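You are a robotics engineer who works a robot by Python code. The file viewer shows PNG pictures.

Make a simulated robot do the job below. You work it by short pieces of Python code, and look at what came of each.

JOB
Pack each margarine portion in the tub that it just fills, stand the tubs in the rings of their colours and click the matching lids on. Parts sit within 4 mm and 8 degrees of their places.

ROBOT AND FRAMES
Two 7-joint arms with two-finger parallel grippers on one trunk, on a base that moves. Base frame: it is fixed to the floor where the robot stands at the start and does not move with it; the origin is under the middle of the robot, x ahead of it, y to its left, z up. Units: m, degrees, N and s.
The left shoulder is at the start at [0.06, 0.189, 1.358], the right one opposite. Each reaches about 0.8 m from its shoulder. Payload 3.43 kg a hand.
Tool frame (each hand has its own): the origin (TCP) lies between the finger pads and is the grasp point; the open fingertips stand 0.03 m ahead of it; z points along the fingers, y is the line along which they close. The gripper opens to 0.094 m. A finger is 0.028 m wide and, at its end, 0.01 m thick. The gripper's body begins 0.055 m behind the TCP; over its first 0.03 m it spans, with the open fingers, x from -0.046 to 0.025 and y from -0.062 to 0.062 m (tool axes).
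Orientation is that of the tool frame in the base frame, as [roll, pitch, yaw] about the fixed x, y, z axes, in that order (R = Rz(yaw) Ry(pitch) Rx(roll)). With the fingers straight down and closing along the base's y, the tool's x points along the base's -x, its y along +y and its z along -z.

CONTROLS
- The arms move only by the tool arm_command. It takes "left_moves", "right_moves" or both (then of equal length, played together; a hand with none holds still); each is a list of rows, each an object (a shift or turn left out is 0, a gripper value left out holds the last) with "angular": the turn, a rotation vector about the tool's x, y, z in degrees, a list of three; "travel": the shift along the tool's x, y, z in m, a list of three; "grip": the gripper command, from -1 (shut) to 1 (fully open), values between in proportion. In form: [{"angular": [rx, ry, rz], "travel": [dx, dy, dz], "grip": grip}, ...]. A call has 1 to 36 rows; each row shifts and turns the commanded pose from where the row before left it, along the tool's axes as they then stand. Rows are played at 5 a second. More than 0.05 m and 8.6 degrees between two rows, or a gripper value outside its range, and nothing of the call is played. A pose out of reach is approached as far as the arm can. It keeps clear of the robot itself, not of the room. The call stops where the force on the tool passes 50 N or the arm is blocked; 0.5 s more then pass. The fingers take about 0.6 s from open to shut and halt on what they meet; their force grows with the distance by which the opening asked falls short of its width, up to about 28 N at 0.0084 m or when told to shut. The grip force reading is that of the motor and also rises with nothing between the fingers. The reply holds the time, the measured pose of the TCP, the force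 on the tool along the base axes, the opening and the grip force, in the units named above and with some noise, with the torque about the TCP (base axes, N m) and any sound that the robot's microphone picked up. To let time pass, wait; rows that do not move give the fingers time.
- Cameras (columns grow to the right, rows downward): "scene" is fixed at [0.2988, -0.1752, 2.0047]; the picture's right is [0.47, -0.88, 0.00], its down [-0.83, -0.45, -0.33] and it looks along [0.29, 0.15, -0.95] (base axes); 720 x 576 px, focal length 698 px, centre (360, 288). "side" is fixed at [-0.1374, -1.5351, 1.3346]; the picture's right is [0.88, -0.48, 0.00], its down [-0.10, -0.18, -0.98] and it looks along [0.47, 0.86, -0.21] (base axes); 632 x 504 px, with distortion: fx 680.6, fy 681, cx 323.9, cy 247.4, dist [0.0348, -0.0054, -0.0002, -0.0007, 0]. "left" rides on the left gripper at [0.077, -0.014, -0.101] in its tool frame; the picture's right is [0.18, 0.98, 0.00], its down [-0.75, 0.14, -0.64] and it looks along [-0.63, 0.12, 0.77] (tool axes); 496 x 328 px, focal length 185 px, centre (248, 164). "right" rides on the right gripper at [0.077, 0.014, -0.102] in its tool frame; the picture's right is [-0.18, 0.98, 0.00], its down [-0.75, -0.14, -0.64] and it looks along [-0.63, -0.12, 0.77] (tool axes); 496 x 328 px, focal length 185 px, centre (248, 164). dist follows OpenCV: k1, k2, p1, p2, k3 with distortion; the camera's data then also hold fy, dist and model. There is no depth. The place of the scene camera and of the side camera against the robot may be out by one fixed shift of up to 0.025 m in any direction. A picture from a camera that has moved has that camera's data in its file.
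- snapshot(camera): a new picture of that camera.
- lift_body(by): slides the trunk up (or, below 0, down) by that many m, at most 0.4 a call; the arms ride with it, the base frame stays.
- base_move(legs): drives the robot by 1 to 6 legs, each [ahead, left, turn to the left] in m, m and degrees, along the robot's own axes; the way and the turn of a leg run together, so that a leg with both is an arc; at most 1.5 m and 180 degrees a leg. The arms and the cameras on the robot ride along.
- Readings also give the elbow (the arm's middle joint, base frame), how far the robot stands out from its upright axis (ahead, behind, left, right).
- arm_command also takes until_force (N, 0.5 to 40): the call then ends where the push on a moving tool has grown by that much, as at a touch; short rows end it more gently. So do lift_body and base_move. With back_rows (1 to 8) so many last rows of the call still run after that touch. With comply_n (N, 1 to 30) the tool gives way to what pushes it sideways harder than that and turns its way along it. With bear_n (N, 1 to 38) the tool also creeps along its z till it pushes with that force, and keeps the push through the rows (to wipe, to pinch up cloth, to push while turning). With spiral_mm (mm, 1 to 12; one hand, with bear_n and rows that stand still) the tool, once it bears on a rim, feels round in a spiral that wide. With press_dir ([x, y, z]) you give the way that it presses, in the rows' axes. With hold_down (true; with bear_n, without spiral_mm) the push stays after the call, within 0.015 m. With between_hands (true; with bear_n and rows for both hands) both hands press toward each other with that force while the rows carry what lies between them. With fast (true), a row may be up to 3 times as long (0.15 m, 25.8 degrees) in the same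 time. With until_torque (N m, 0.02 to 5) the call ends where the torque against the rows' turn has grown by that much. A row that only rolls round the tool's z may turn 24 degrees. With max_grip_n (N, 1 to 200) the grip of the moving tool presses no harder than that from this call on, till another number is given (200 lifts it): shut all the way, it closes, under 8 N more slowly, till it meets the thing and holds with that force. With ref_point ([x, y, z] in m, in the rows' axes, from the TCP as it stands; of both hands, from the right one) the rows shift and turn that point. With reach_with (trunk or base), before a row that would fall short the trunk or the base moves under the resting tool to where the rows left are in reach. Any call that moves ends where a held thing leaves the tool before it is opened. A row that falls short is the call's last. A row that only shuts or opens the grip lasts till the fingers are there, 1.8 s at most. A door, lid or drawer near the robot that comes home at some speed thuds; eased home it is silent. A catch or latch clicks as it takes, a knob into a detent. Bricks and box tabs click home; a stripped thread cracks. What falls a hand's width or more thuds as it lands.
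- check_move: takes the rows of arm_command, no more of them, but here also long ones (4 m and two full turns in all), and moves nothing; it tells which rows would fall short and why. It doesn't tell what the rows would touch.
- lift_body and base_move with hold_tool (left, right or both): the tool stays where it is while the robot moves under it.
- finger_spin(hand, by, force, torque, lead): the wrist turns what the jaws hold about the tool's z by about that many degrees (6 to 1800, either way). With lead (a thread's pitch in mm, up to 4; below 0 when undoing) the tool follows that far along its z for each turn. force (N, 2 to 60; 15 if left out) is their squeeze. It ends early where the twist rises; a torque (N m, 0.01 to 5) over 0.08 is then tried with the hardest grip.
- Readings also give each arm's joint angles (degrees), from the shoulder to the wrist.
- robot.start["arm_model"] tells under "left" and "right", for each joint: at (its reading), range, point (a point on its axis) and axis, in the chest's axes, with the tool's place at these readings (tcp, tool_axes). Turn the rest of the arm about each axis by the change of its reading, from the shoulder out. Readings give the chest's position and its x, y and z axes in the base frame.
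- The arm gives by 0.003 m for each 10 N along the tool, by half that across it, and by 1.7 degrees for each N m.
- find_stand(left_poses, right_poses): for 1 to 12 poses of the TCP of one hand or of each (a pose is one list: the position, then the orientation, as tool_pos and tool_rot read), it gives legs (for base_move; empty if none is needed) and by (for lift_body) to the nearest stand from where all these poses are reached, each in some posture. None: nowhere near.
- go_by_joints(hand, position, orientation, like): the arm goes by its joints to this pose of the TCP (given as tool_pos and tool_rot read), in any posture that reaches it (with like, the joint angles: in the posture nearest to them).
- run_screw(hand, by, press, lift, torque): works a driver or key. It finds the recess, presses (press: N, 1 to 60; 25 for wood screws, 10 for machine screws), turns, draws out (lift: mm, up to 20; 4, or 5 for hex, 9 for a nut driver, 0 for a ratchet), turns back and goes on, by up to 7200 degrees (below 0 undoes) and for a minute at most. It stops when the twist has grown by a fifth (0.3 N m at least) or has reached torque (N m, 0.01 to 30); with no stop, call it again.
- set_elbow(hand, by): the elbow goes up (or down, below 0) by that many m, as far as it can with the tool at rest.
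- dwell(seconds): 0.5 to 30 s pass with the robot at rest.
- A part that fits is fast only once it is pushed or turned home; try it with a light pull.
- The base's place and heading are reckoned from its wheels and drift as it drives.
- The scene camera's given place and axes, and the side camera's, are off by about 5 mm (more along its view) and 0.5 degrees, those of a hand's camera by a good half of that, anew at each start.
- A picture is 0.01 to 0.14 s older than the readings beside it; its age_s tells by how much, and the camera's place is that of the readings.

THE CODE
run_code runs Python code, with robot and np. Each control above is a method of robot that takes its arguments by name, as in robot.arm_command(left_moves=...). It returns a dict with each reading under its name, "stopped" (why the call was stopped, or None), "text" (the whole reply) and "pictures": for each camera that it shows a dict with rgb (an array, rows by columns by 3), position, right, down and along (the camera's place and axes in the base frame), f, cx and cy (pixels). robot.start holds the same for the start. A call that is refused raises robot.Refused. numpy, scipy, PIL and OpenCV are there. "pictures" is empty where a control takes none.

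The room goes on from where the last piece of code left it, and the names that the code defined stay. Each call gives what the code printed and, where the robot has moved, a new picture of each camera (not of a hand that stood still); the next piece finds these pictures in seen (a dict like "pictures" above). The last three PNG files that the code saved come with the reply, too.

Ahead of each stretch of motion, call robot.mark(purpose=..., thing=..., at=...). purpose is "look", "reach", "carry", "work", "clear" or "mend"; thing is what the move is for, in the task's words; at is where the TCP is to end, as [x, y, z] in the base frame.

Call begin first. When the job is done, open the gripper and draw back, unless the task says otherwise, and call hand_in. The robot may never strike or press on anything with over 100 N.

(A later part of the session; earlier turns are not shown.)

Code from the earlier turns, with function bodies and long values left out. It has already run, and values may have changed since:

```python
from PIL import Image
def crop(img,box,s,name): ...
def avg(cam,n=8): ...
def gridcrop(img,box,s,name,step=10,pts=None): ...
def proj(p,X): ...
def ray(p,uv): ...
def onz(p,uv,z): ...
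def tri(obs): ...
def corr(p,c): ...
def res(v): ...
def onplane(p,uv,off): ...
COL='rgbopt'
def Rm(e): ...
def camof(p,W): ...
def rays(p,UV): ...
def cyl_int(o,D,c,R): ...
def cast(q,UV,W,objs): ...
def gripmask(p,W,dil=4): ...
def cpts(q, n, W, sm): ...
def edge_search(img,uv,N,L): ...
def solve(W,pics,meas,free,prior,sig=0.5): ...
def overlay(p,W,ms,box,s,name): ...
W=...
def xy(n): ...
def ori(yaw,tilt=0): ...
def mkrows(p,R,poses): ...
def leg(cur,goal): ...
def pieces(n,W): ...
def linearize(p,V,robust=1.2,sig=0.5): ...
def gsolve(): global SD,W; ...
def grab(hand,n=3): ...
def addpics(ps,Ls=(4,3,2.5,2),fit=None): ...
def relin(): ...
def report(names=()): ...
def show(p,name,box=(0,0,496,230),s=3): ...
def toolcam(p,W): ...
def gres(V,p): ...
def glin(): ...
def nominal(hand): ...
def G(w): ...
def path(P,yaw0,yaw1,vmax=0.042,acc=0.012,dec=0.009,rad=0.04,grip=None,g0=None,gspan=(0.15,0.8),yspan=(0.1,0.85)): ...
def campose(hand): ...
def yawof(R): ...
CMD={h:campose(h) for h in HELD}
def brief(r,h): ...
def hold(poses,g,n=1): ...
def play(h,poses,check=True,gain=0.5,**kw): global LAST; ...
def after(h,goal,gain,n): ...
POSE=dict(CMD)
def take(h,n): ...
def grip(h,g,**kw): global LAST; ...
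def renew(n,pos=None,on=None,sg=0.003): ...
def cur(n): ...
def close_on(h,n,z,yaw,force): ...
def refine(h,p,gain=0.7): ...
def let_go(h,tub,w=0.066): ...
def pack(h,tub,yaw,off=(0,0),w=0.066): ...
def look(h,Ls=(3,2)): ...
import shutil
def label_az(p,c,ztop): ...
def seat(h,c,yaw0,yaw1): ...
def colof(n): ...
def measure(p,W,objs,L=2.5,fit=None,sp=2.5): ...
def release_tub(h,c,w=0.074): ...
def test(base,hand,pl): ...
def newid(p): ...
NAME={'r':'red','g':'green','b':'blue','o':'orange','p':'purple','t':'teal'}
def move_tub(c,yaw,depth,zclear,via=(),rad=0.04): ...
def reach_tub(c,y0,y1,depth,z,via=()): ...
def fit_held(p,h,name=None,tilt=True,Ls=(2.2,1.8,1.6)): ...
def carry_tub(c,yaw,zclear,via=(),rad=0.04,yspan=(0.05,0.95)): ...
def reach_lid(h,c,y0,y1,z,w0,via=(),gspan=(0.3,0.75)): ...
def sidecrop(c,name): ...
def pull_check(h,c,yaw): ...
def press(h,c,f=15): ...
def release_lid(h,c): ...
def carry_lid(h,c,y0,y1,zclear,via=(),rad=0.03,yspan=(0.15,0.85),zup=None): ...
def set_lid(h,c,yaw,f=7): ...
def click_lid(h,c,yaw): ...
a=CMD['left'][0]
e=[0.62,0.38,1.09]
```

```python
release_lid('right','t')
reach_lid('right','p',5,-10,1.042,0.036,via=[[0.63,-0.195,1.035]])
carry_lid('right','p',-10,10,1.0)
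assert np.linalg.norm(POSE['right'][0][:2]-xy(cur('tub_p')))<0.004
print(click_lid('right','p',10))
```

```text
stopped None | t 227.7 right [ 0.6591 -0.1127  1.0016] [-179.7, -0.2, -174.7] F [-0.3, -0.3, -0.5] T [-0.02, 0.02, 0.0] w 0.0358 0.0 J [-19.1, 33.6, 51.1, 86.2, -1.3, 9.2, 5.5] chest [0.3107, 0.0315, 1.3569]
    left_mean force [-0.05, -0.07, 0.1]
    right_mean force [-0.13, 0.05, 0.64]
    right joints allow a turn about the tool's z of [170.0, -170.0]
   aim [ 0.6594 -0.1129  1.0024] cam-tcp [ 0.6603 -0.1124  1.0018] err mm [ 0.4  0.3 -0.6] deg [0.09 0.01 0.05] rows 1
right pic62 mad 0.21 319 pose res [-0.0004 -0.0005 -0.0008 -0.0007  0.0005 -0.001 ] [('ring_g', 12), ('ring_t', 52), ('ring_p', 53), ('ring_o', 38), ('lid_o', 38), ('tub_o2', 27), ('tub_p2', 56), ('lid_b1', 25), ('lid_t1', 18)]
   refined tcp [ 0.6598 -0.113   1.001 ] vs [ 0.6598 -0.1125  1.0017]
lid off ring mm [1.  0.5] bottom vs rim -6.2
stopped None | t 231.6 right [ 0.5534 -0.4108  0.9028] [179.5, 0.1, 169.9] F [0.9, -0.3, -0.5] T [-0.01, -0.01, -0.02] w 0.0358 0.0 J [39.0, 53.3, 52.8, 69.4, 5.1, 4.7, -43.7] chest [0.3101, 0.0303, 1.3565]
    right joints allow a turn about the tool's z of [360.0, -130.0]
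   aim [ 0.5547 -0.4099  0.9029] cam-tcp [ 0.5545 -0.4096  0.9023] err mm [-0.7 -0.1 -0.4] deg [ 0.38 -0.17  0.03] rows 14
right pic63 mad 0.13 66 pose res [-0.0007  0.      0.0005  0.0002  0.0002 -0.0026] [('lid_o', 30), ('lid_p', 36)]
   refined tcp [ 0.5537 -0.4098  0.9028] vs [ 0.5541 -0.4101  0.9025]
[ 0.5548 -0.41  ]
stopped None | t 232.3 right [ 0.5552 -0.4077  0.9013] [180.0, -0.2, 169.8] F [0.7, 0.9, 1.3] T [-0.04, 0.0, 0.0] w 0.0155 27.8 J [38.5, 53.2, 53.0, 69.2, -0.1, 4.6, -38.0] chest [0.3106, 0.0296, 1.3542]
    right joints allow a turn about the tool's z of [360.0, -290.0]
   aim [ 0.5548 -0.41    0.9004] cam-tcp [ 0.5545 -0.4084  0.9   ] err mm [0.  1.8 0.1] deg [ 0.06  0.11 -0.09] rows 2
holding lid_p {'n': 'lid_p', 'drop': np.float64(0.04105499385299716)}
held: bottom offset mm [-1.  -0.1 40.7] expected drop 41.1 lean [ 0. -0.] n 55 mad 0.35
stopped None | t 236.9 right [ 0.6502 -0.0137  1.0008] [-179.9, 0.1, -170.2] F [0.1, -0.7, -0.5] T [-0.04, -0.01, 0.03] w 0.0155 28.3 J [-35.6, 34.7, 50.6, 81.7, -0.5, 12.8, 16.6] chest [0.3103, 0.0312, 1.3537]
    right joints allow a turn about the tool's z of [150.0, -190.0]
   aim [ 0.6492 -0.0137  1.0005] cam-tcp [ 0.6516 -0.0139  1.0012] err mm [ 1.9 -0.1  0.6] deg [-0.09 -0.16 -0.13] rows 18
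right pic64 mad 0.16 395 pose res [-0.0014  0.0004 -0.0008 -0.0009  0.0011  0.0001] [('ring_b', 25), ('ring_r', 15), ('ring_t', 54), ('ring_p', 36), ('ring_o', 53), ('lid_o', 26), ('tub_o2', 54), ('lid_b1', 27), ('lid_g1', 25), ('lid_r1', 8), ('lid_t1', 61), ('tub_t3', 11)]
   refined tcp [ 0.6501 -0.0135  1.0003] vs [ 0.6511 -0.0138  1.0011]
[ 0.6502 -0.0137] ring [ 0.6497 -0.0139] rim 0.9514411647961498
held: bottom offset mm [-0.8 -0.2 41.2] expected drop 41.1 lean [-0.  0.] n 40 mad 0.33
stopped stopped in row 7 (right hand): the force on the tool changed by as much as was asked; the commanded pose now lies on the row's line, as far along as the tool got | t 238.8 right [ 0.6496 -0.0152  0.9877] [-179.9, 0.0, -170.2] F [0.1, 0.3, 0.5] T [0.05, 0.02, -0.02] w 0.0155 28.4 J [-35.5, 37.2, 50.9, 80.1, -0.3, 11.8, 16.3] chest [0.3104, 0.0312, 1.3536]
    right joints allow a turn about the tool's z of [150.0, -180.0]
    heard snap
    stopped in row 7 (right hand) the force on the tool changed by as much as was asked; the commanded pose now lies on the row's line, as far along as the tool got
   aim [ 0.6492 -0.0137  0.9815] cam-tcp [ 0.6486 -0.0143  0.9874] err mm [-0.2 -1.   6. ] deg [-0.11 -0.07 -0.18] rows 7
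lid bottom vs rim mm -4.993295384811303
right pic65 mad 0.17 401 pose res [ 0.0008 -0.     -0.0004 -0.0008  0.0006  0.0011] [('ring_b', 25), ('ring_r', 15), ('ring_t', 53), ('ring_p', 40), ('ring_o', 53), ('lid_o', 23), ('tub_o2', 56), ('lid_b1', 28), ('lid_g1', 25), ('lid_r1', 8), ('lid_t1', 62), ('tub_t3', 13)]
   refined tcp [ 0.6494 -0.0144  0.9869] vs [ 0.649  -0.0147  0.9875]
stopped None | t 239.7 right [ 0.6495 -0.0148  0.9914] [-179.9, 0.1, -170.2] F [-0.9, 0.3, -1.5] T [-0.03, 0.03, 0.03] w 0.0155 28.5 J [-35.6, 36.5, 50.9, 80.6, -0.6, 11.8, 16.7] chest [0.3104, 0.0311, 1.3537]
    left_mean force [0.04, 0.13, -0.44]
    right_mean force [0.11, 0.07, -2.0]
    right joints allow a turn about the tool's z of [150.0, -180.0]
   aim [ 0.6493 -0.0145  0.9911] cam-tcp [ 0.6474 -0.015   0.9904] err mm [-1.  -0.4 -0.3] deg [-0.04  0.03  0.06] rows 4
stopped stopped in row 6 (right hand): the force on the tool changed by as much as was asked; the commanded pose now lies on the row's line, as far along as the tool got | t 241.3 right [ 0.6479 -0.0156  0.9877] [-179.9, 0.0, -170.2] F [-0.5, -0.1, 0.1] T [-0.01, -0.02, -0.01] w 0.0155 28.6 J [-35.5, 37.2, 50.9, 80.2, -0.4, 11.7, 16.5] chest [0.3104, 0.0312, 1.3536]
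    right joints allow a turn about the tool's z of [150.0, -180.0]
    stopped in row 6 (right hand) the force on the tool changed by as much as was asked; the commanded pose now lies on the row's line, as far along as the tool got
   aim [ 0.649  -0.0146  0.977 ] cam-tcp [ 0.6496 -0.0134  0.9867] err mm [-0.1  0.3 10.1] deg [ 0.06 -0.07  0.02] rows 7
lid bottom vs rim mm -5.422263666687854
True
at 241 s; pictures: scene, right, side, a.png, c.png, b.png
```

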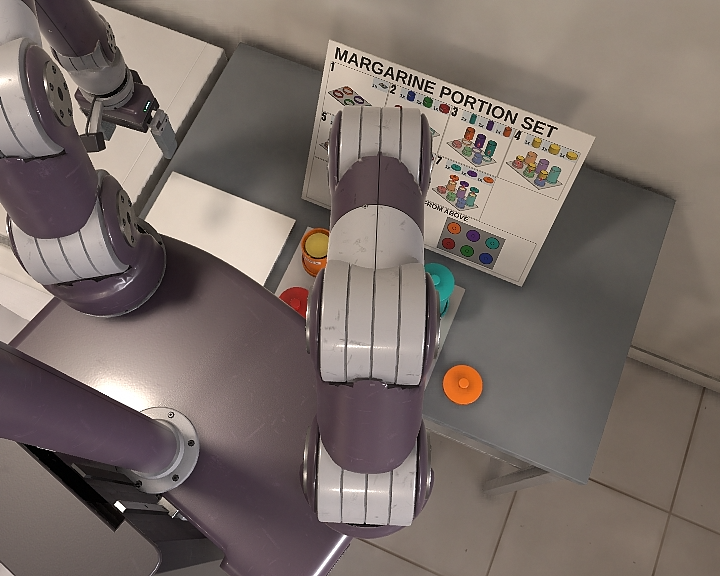

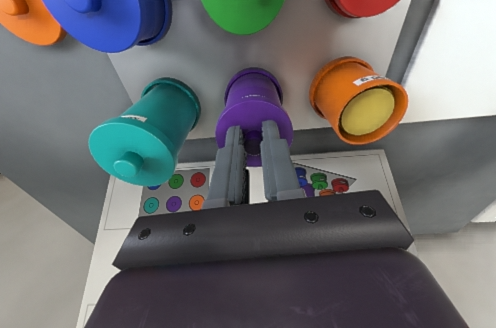

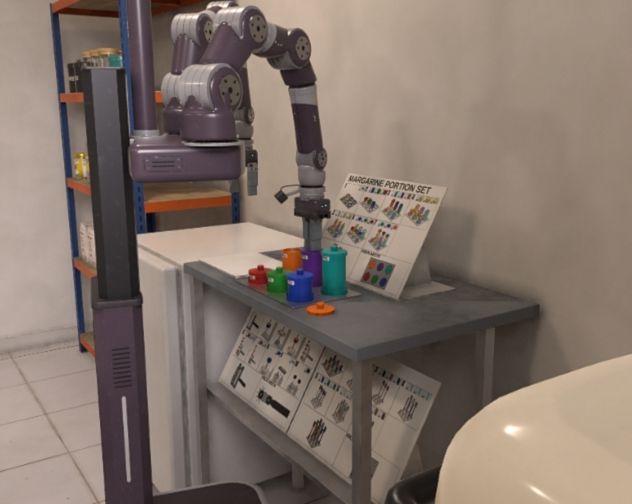

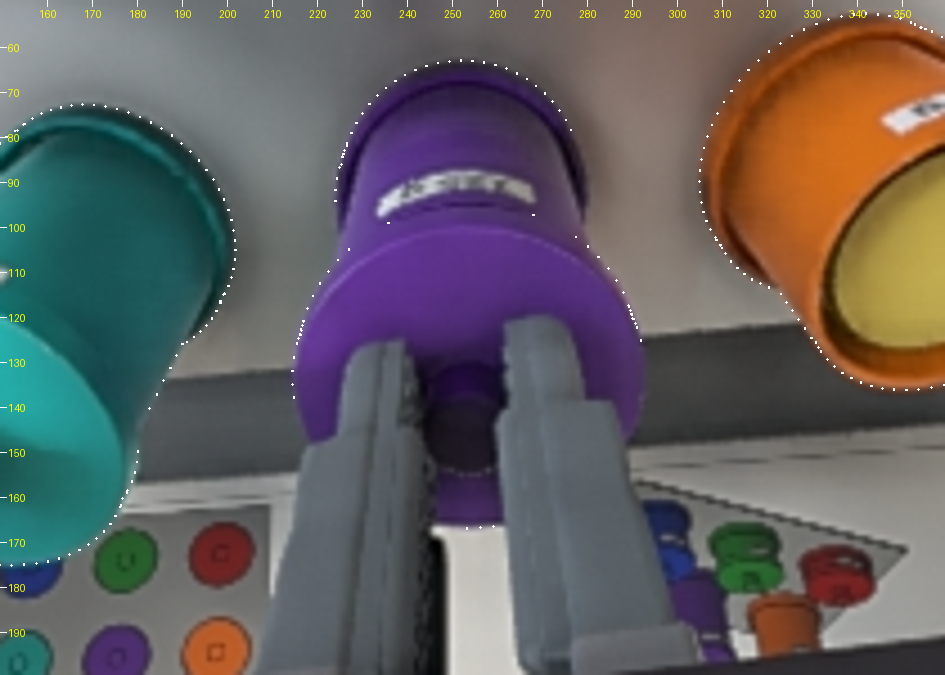

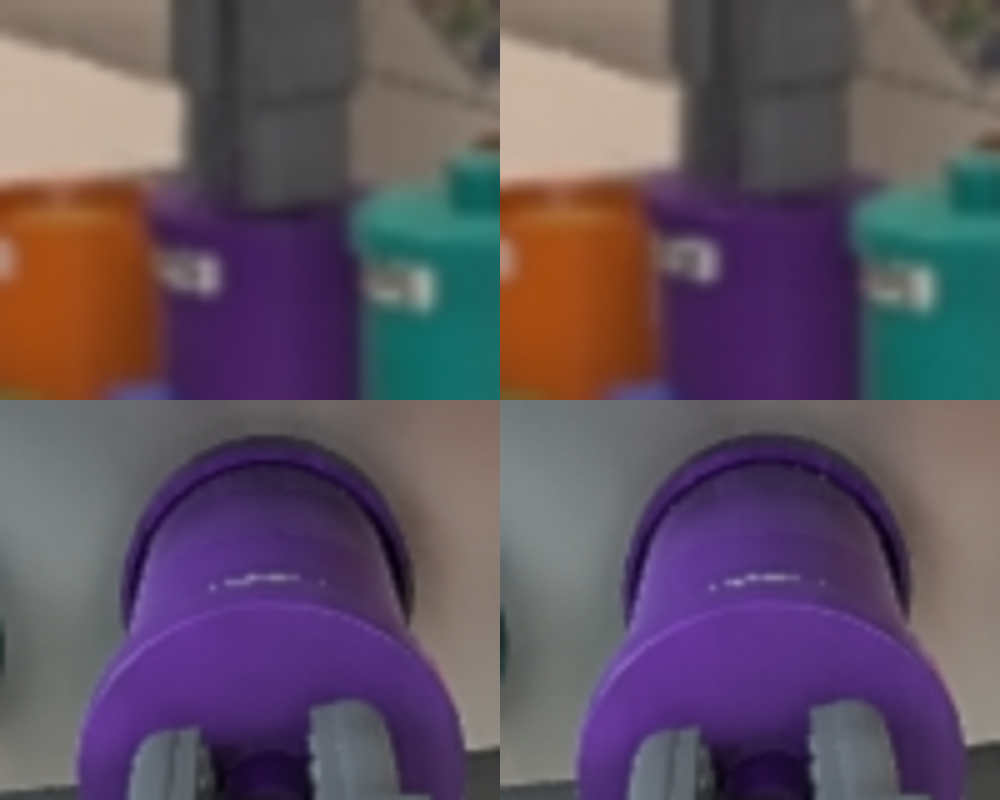

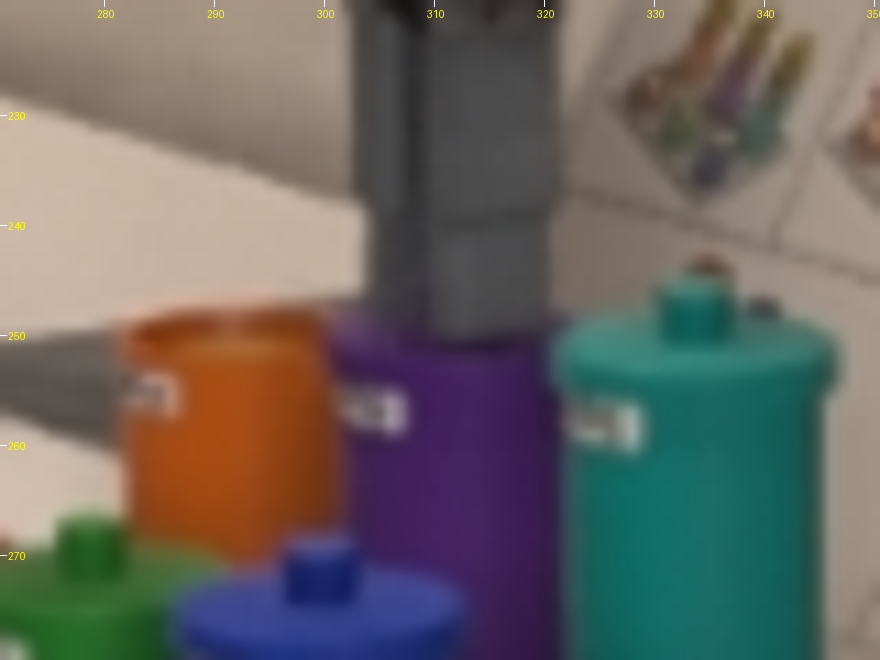

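```python
release_lid('right','p')
reach_lid('right','o',10,0,1.035,0.036,via=[[0.572,-0.205,1.025]])
carry_lid('right','o',0,15,0.995)
assert np.linalg.norm(POSE['right'][0][:2]-xy(cur('tub_o')))<0.004
print(click_lid('right','o',15))
```

```text
stopped None | t 241.9 right [ 0.6482 -0.0152  0.9855] [-179.8, 0.0, -170.2] F [0.0, 0.4, 0.0] T [0.0, -0.02, -0.06] w 0.0358 0.0 J [-35.6, 37.3, 51.0, 80.1, -0.6, 11.6, 16.7] chest [0.3105, 0.0311, 1.3537]
    left_mean force [-0.09, -0.24, 0.24]
    right_mean force [-0.41, -0.18, -0.1]
    right joints allow a turn about the tool's z of [150.0, -180.0]
   aim [ 0.6489 -0.0143  0.9871] cam-tcp [ 0.6496 -0.0145  0.9862] err mm [ 0.1 -0.5 -1.2] deg [-0.04  0.04 -0.07] rows 1
right pic66 mad 0.17 425 pose res [-0.0008 -0.0002 -0.0001 -0.0016  0.0014  0.0013] [('ring_b', 25), ('ring_r', 17), ('ring_t', 54), ('ring_p', 43), ('ring_o', 53), ('lid_o', 23), ('tub_o2', 56), ('lid_b1', 28), ('lid_g1', 26), ('lid_r1', 8), ('lid_t1', 65), ('tub_t3', 13), ('lid_p1', 14)]
   refined tcp [ 0.6486 -0.0147  0.986 ] vs [ 0.649  -0.0148  0.9859]
lid off ring mm [ 0.1 -0.5] bottom vs rim -5.8
stopped None | t 244.9 right [ 0.5599 -0.2268  0.9028] [179.9, -0.1, -179.7] F [0.3, 1.0, -1.5] T [0.0, 0.0, -0.02] w 0.0358 0.1 J [5.6, 42.7, 66.8, 80.9, -0.5, -10.3, -15.1] chest [0.3108, 0.0301, 1.3501]
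    right joints allow a turn about the tool's z of [180.0, -320.0]
   aim [ 0.5597 -0.226   0.903 ] cam-tcp [ 0.5596 -0.2271  0.9046] err mm [ 0.  -0.9  0.9] deg [0.11 0.18 0.28] rows 13
right pic67 mad 0.14 124 pose res [ 0.0007  0.0011 -0.0008 -0.0013 -0.0004 -0.0008] [('ring_b', 55), ('ring_t', 6), ('lid_o', 38), ('lid_b1', 25)]
   refined tcp [ 0.5603 -0.2262  0.9039] vs [ 0.5597 -0.227   0.9039]
[ 0.5597 -0.226 ]
stopped None | t 245.5 right [ 0.5595 -0.2264  0.9029] [179.8, -0.3, 179.8] F [0.0, 0.8, 0.7] T [0.02, 0.03, -0.04] w 0.0158 28.4 J [5.8, 43.3, 66.8, 80.5, -0.5, -10.4, -14.8] chest [0.3106, 0.0301, 1.3501]
    right joints allow a turn about the tool's z of [180.0, -320.0]
   aim [ 0.5597 -0.226   0.9005] cam-tcp [ 0.5585 -0.227   0.9011] err mm [-0.8 -0.7  1.3] deg [ 0.16  0.26 -0.31] rows 2
holding lid_o {'n': 'lid_o', 'drop': np.float64(0.042278074097763296)}
held: bottom offset mm [-0.4 -0.3 41.5] expected drop 42.3 lean [ 0. -0.] n 57 mad 0.21
stopped None | t 249.1 right [0.6403 0.0868 0.9851] [180.0, -0.2, -164.6] F [0.4, -0.1, 0.6] T [0.0, 0.01, -0.01] w 0.0158 27.9 J [-49.5, 48.6, 37.1, 77.2, 0.2, 17.1, 24.4] chest [0.3126, 0.0317, 1.3577]
    right joints allow a turn about the tool's z of [140.0, -190.0]
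   aim [0.6402 0.0864 0.9868] cam-tcp [0.6391 0.0867 0.9856] err mm [-0.6  0.3 -1.4] deg [-0.1   0.21  0.31] rows 16
right pic68 mad 0.13 279 pose res [ 0.0003  0.0002 -0.0006  0.      0.0005  0.0017] [('ring_b', 26), ('ring_t', 31), ('ring_p', 24), ('ring_o', 42), ('lid_g1', 22), ('lid_r1', 25), ('lid_t1', 24), ('tub_t3', 14), ('lid_p1', 64), ('tub_p3', 7)]
   refined tcp [0.6393 0.087  0.9849] vs [0.6396 0.0867 0.9854]
[0.6406 0.0862] ring [0.6407 0.0855] rim 0.9364773078116813
held: bottom offset mm [ 0.2 -0.2 41.3] expected drop 42.3 lean [-0.  0.] n 52 mad 0.28
stopped stopped in row 7 (right hand): the force on the tool changed by as much as was asked; the commanded pose now lies on the row's line, as far along as the tool got | t 251.2 right [0.6403 0.087  0.9737] [179.9, 0.3, -165.1] F [0.5, 0.1, 0.9] T [-0.02, 0.07, 0.03] w 0.0158 28.5 J [-49.5, 50.8, 37.3, 75.6, -0.2, 16.1, 25.2] chest [0.3126, 0.0314, 1.3576]
    right joints allow a turn about the tool's z of [140.0, -190.0]
    heard snap
    stopped in row 7 (right hand) the force on the tool changed by as much as was asked; the commanded pose now lies on the row's line, as far along as the tool got
   aim [0.6401 0.0864 0.9677] cam-tcp [0.6397 0.087  0.9737] err mm [-0.2  0.5  6. ] deg [ 0.15 -0.09 -0.24] rows 7
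lid bottom vs rim mm -5.032155584367537
right pic69 mad 0.15 282 pose res [ 0.0004 -0.0002 -0.0009 -0.0017  0.0001  0.0026] [('ring_b', 26), ('ring_t', 31), ('ring_p', 30), ('ring_o', 40), ('lid_g1', 23), ('lid_r1', 25), ('lid_t1', 21), ('tub_t3', 12), ('lid_p1', 64), ('tub_p3', 10)]
   refined tcp [0.6401 0.0868 0.9727] vs [0.6399 0.087  0.9737]
stopped None | t 252.1 right [0.6408 0.0869 0.977 ] [179.9, 0.3, -165.1] F [0.3, 0.0, -1.8] T [0.04, 0.01, 0.01] w 0.0158 28.5 J [-49.4, 50.1, 37.4, 76.2, -0.1, 16.0, 25.1] chest [0.3126, 0.0315, 1.3576]
    left_mean force [0.04, 0.05, -0.07]
    right_mean force [-0.16, -0.35, -1.36]
    right joints allow a turn about the tool's z of [140.0, -190.0]
   aim [0.64   0.0868 0.977 ] cam-tcp [0.6411 0.0859 0.9765] err mm [ 1.  -0.5 -0.3] deg [-0.08 -0.16  0.02] rows 4
stopped stopped in row 5 (right hand): the force on the tool changed by as much as was asked; the commanded pose now lies on the row's line, as far along as the tool got | t 253.7 right [0.6401 0.0871 0.9727] [179.9, 0.3, -165.1] F [0.7, -1.3, -0.3] T [-0.07, -0.02, 0.0] w 0.0158 28.5 J [-49.5, 50.8, 37.2, 75.6, -0.3, 16.1, 25.3] chest [0.3125, 0.0314, 1.3576]
    right joints allow a turn about the tool's z of [140.0, -190.0]
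    stopped in row 5 (right hand) the force on the tool changed by as much as was asked; the commanded pose now lies on the row's line, as far along as the tool got
   aim [0.6403 0.0867 0.9629] cam-tcp [0.6412 0.0867 0.9726] err mm [0.4 0.1 9.7] deg [-0.09  0.07 -0.01] rows 7
lid bottom vs rim mm -6.118938288308895
True
at 254 s; pictures: scene, right, side, a.png, c.png, b.png
```

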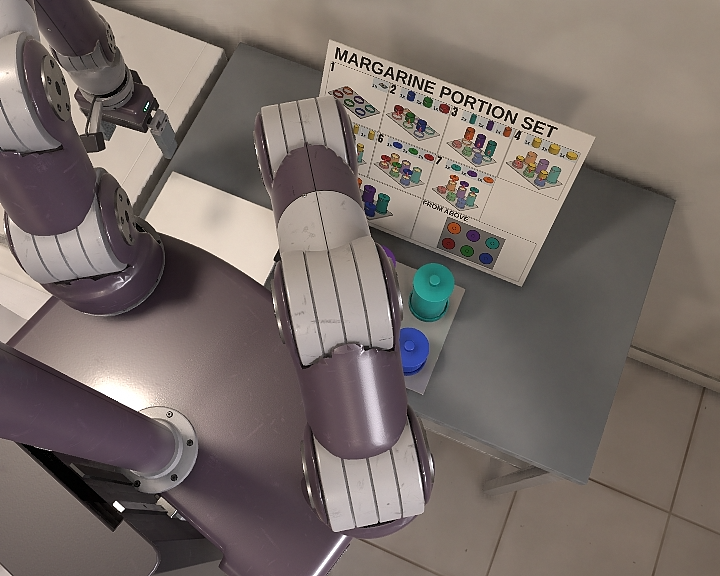

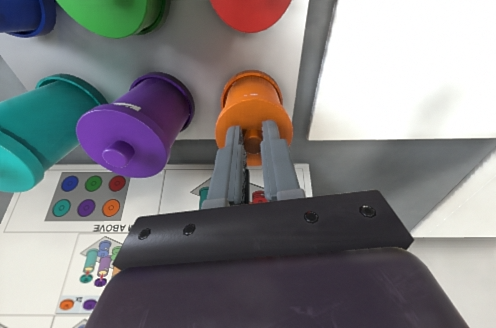

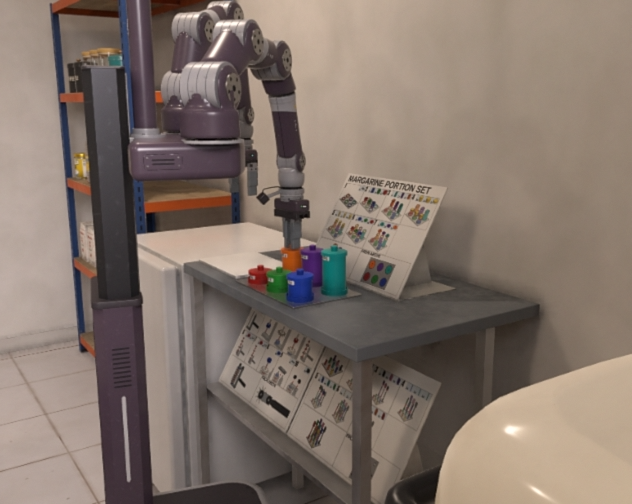

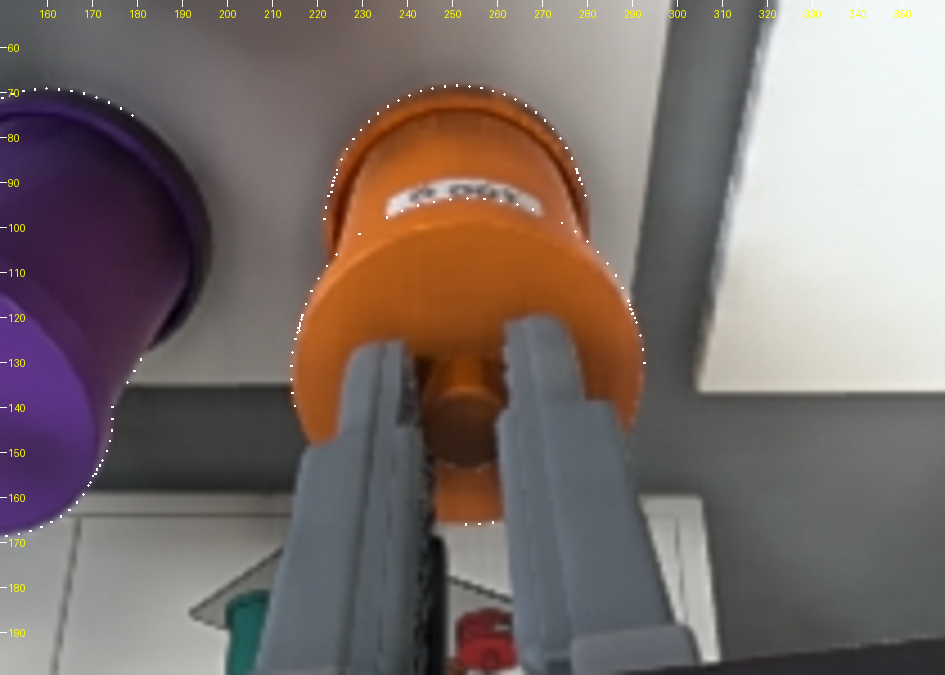

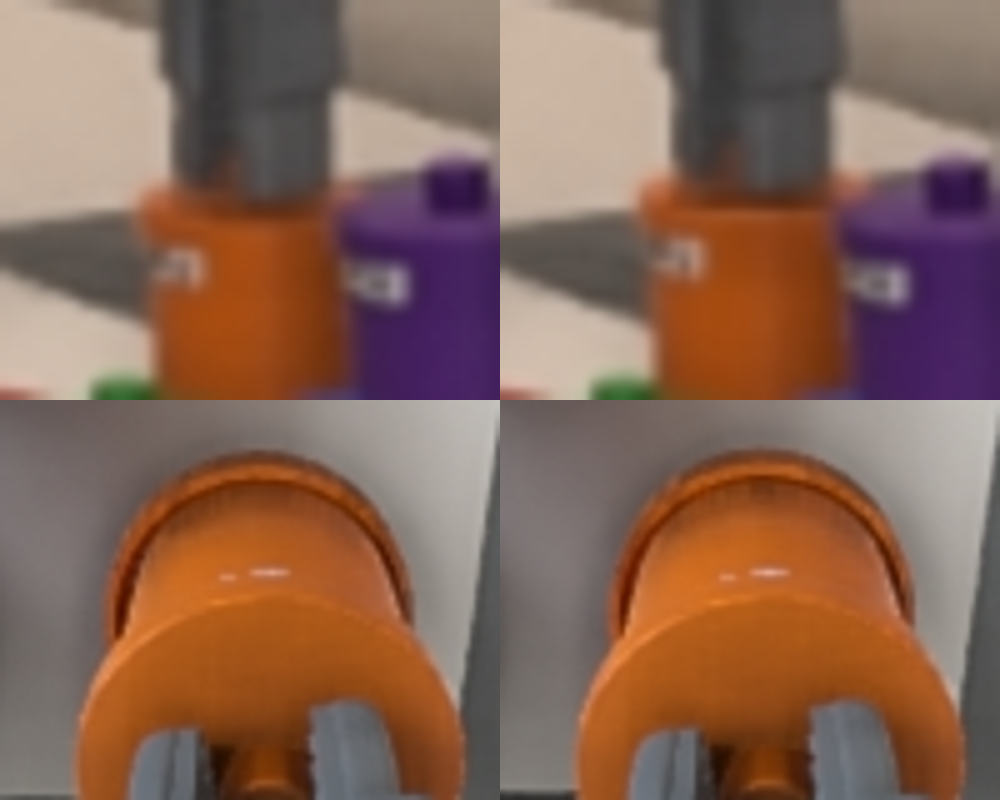

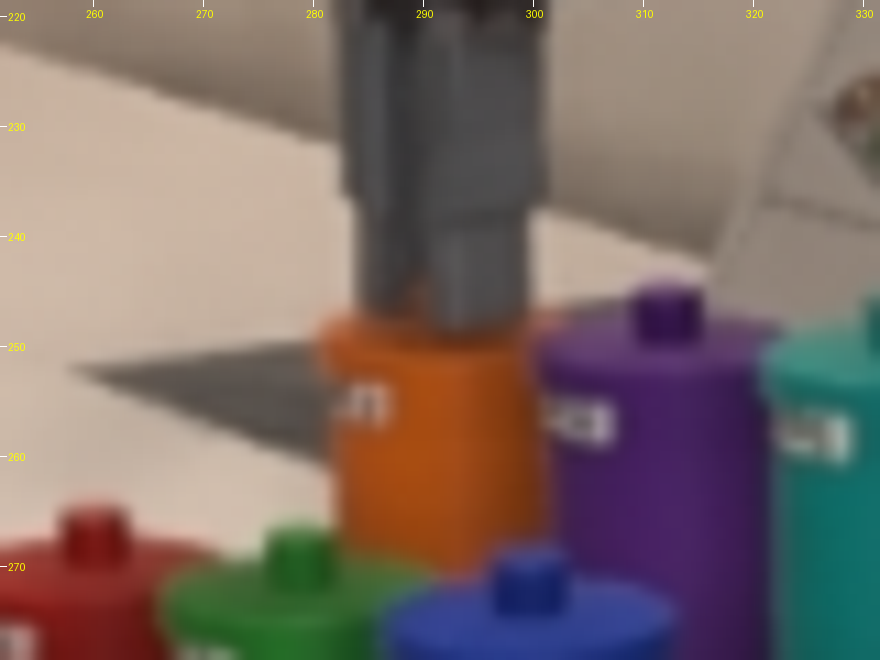

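```python
release_lid('right','o')
a=CMD['right'][0]; e=[0.58,-0.33,1.10]
robot.mark(purpose='clear',thing='orange lid',at=e)
play('right',path([a,[a[0],a[1],1.08],e],15,5,rad=0.04,grip=1,g0=G(0.036),gspan=(0.2,0.8)))
p=look('right'); s1=grab('side',8); s2=grab('scene',8)
for c in COL: print(NAME[c],'lid off ring mm',((xy(cur('lid_'+c))-xy('ring_'+c))*1000).round(1),'skirt below rim mm',round(1000*(W['zp']+W['tub_%s.h'%c]-W['zl'+c]),1))
gridcrop(s1['rgb'],(230,230,370,315),9,'a.png'); gridcrop(s2['rgb'],(255,210,475,400),5,'b.png')
ims=[label_az(s1,xy('ring_'+c),W['zp']+W['tub_%s.h'%c])[0] for c in COL]
Image.fromarray(np.vstack(ims).astype(np.uint8)).resize((600,864)).save('c.png')
```

```text
stopped None | t 254.2 right [0.6409 0.0862 0.9731] [179.9, 0.2, -165.1] F [0.4, -0.1, -0.6] T [-0.02, 0.02, 0.02] w 0.036 0.1 J [-49.6, 50.9, 37.3, 75.5, -0.3, 16.1, 25.4] chest [0.3128, 0.0317, 1.3576]
    left_mean force [0.0, -0.06, -0.3]
    right_mean force [-0.16, 0.0, 0.33]
    right joints allow a turn about the tool's z of [140.0, -190.0]
   aim [0.6407 0.0868 0.9726] cam-tcp [0.6404 0.0862 0.9723] err mm [-0.2 -0.6 -0. ] deg [-0.04 -0.01  0.  ] rows 1
right pic70 mad 0.16 316 pose res [-0.0003  0.0006 -0.0005 -0.0003  0.      0.0025] [('ring_b', 26), ('ring_g', 4), ('ring_t', 33), ('ring_p', 34), ('ring_o', 50), ('lid_g1', 23), ('lid_r1', 25), ('lid_t1', 20), ('tub_t3', 11), ('lid_p1', 62), ('tub_p3', 10), ('lid_o1', 18)]
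   refined tcp [0.6401 0.087  0.9718] vs [0.6406 0.0862 0.9726]
lid off ring mm [0.3 0.7] bottom vs rim -6.2
stopped None | t 258.6 right [ 0.5818 -0.3296  1.0987] [-179.9, -0.1, -174.9] F [0.3, 1.0, -0.5] T [0.02, -0.01, 0.0] w 0.0931 0.1 J [24.4, 16.6, 42.7, 107.8, -0.2, 12.9, -38.9] chest [0.312, 0.0305, 1.3575]
    right joints allow a turn about the tool's z of [210.0, -130.0]
   aim [ 0.58 -0.33  1.1 ] cam-tcp [ 0.5814 -0.3313  1.0996] err mm [ 1.5 -0.6 -0.8] deg [-0.12 -0.    0.09] rows 17
right pic71 mad 0.14 257 pose res [ 0.0003  0.0002 -0.0002  0.0019  0.0001  0.0008] [('ring_b', 46), ('ring_g', 17), ('ring_t', 29), ('ring_p', 26), ('ring_o', 7), ('lid_b1', 47), ('lid_g1', 16), ('lid_t1', 33), ('tub_t3', 5), ('lid_p1', 24), ('tub_p3', 7)]
   refined tcp [ 0.5817 -0.3308  1.0994] vs [ 0.5815 -0.3306  1.0992]
red lid off ring mm [ 0.2 -0.2] skirt below rim mm 5.2
green lid off ring mm [0.5 0.4] skirt below rim mm 5.2
blue lid off ring mm [-0.  -0.8] skirt below rim mm 5.8
orange lid off ring mm [0.3 0.7] skirt below rim mm 6.1
purple lid off ring mm [-0.1 -0.5] skirt below rim mm 5.4
teal lid off ring mm [0.7 0.8] skirt below rim mm 5.7
at 259 s; pictures: scene, right, side, a.png, b.png, c.png
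```

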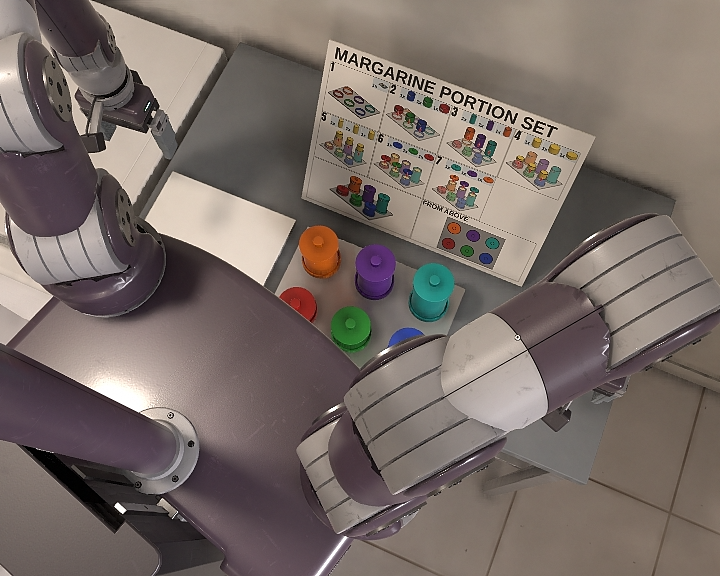

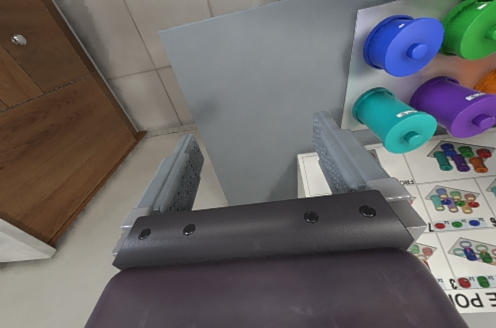

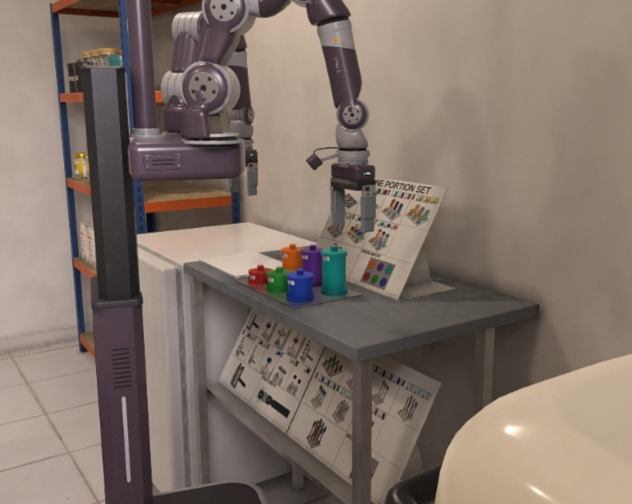

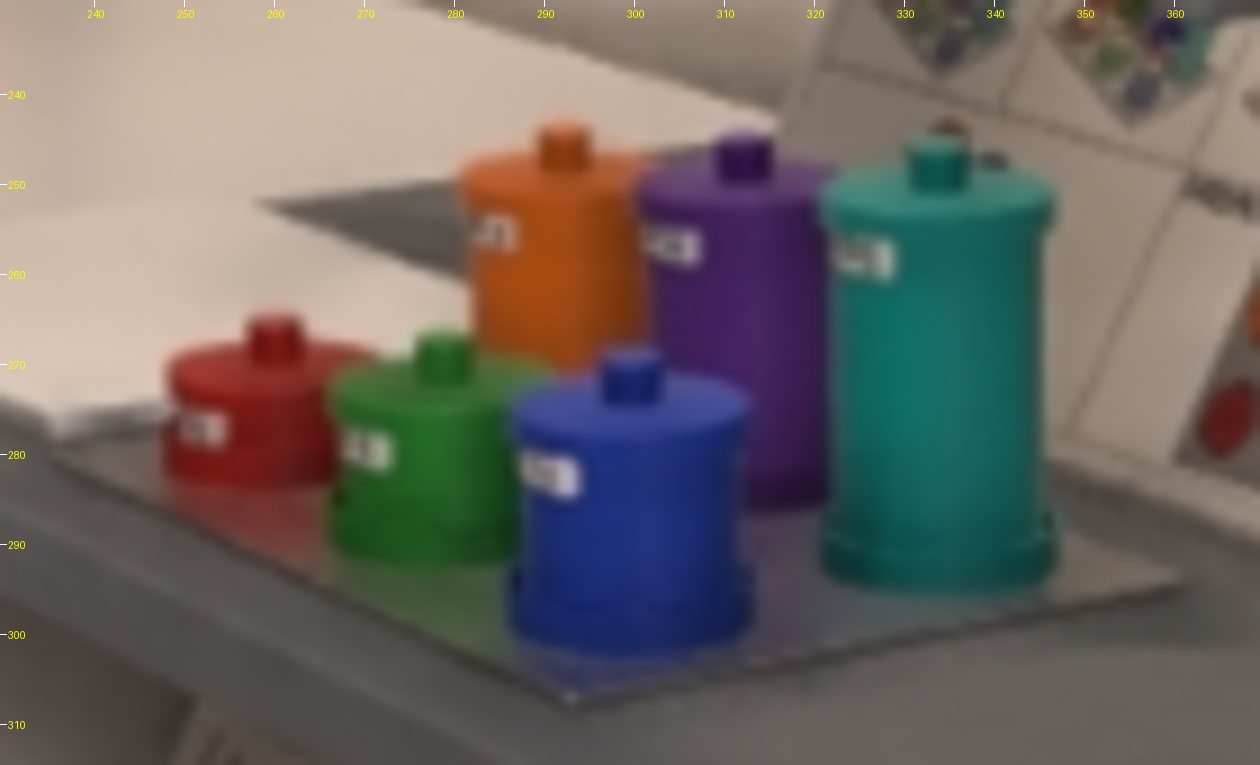

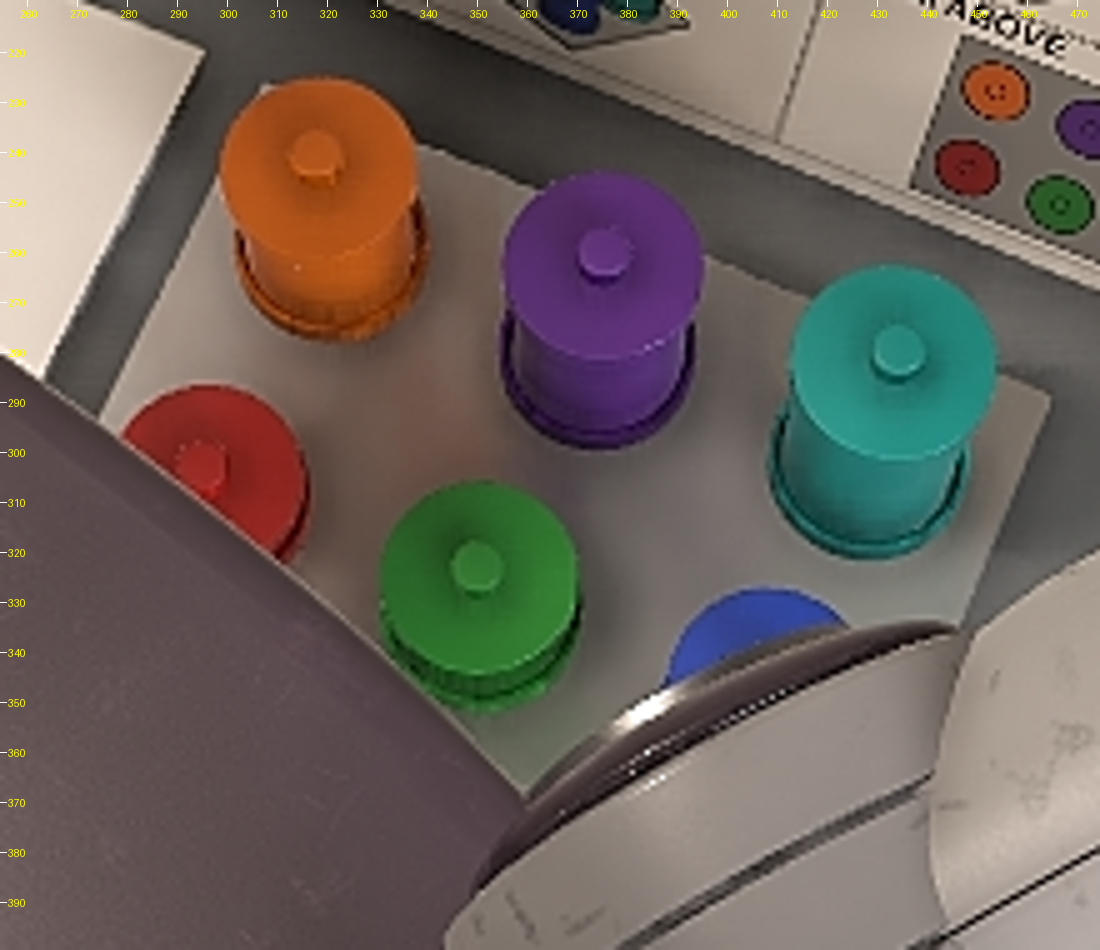

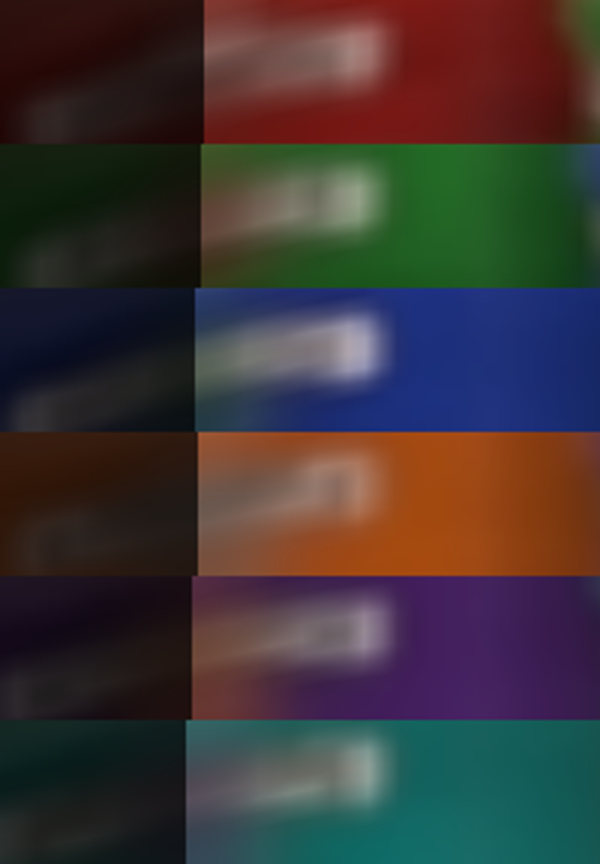

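Request:
hand_in()

```text
Handed in.
```

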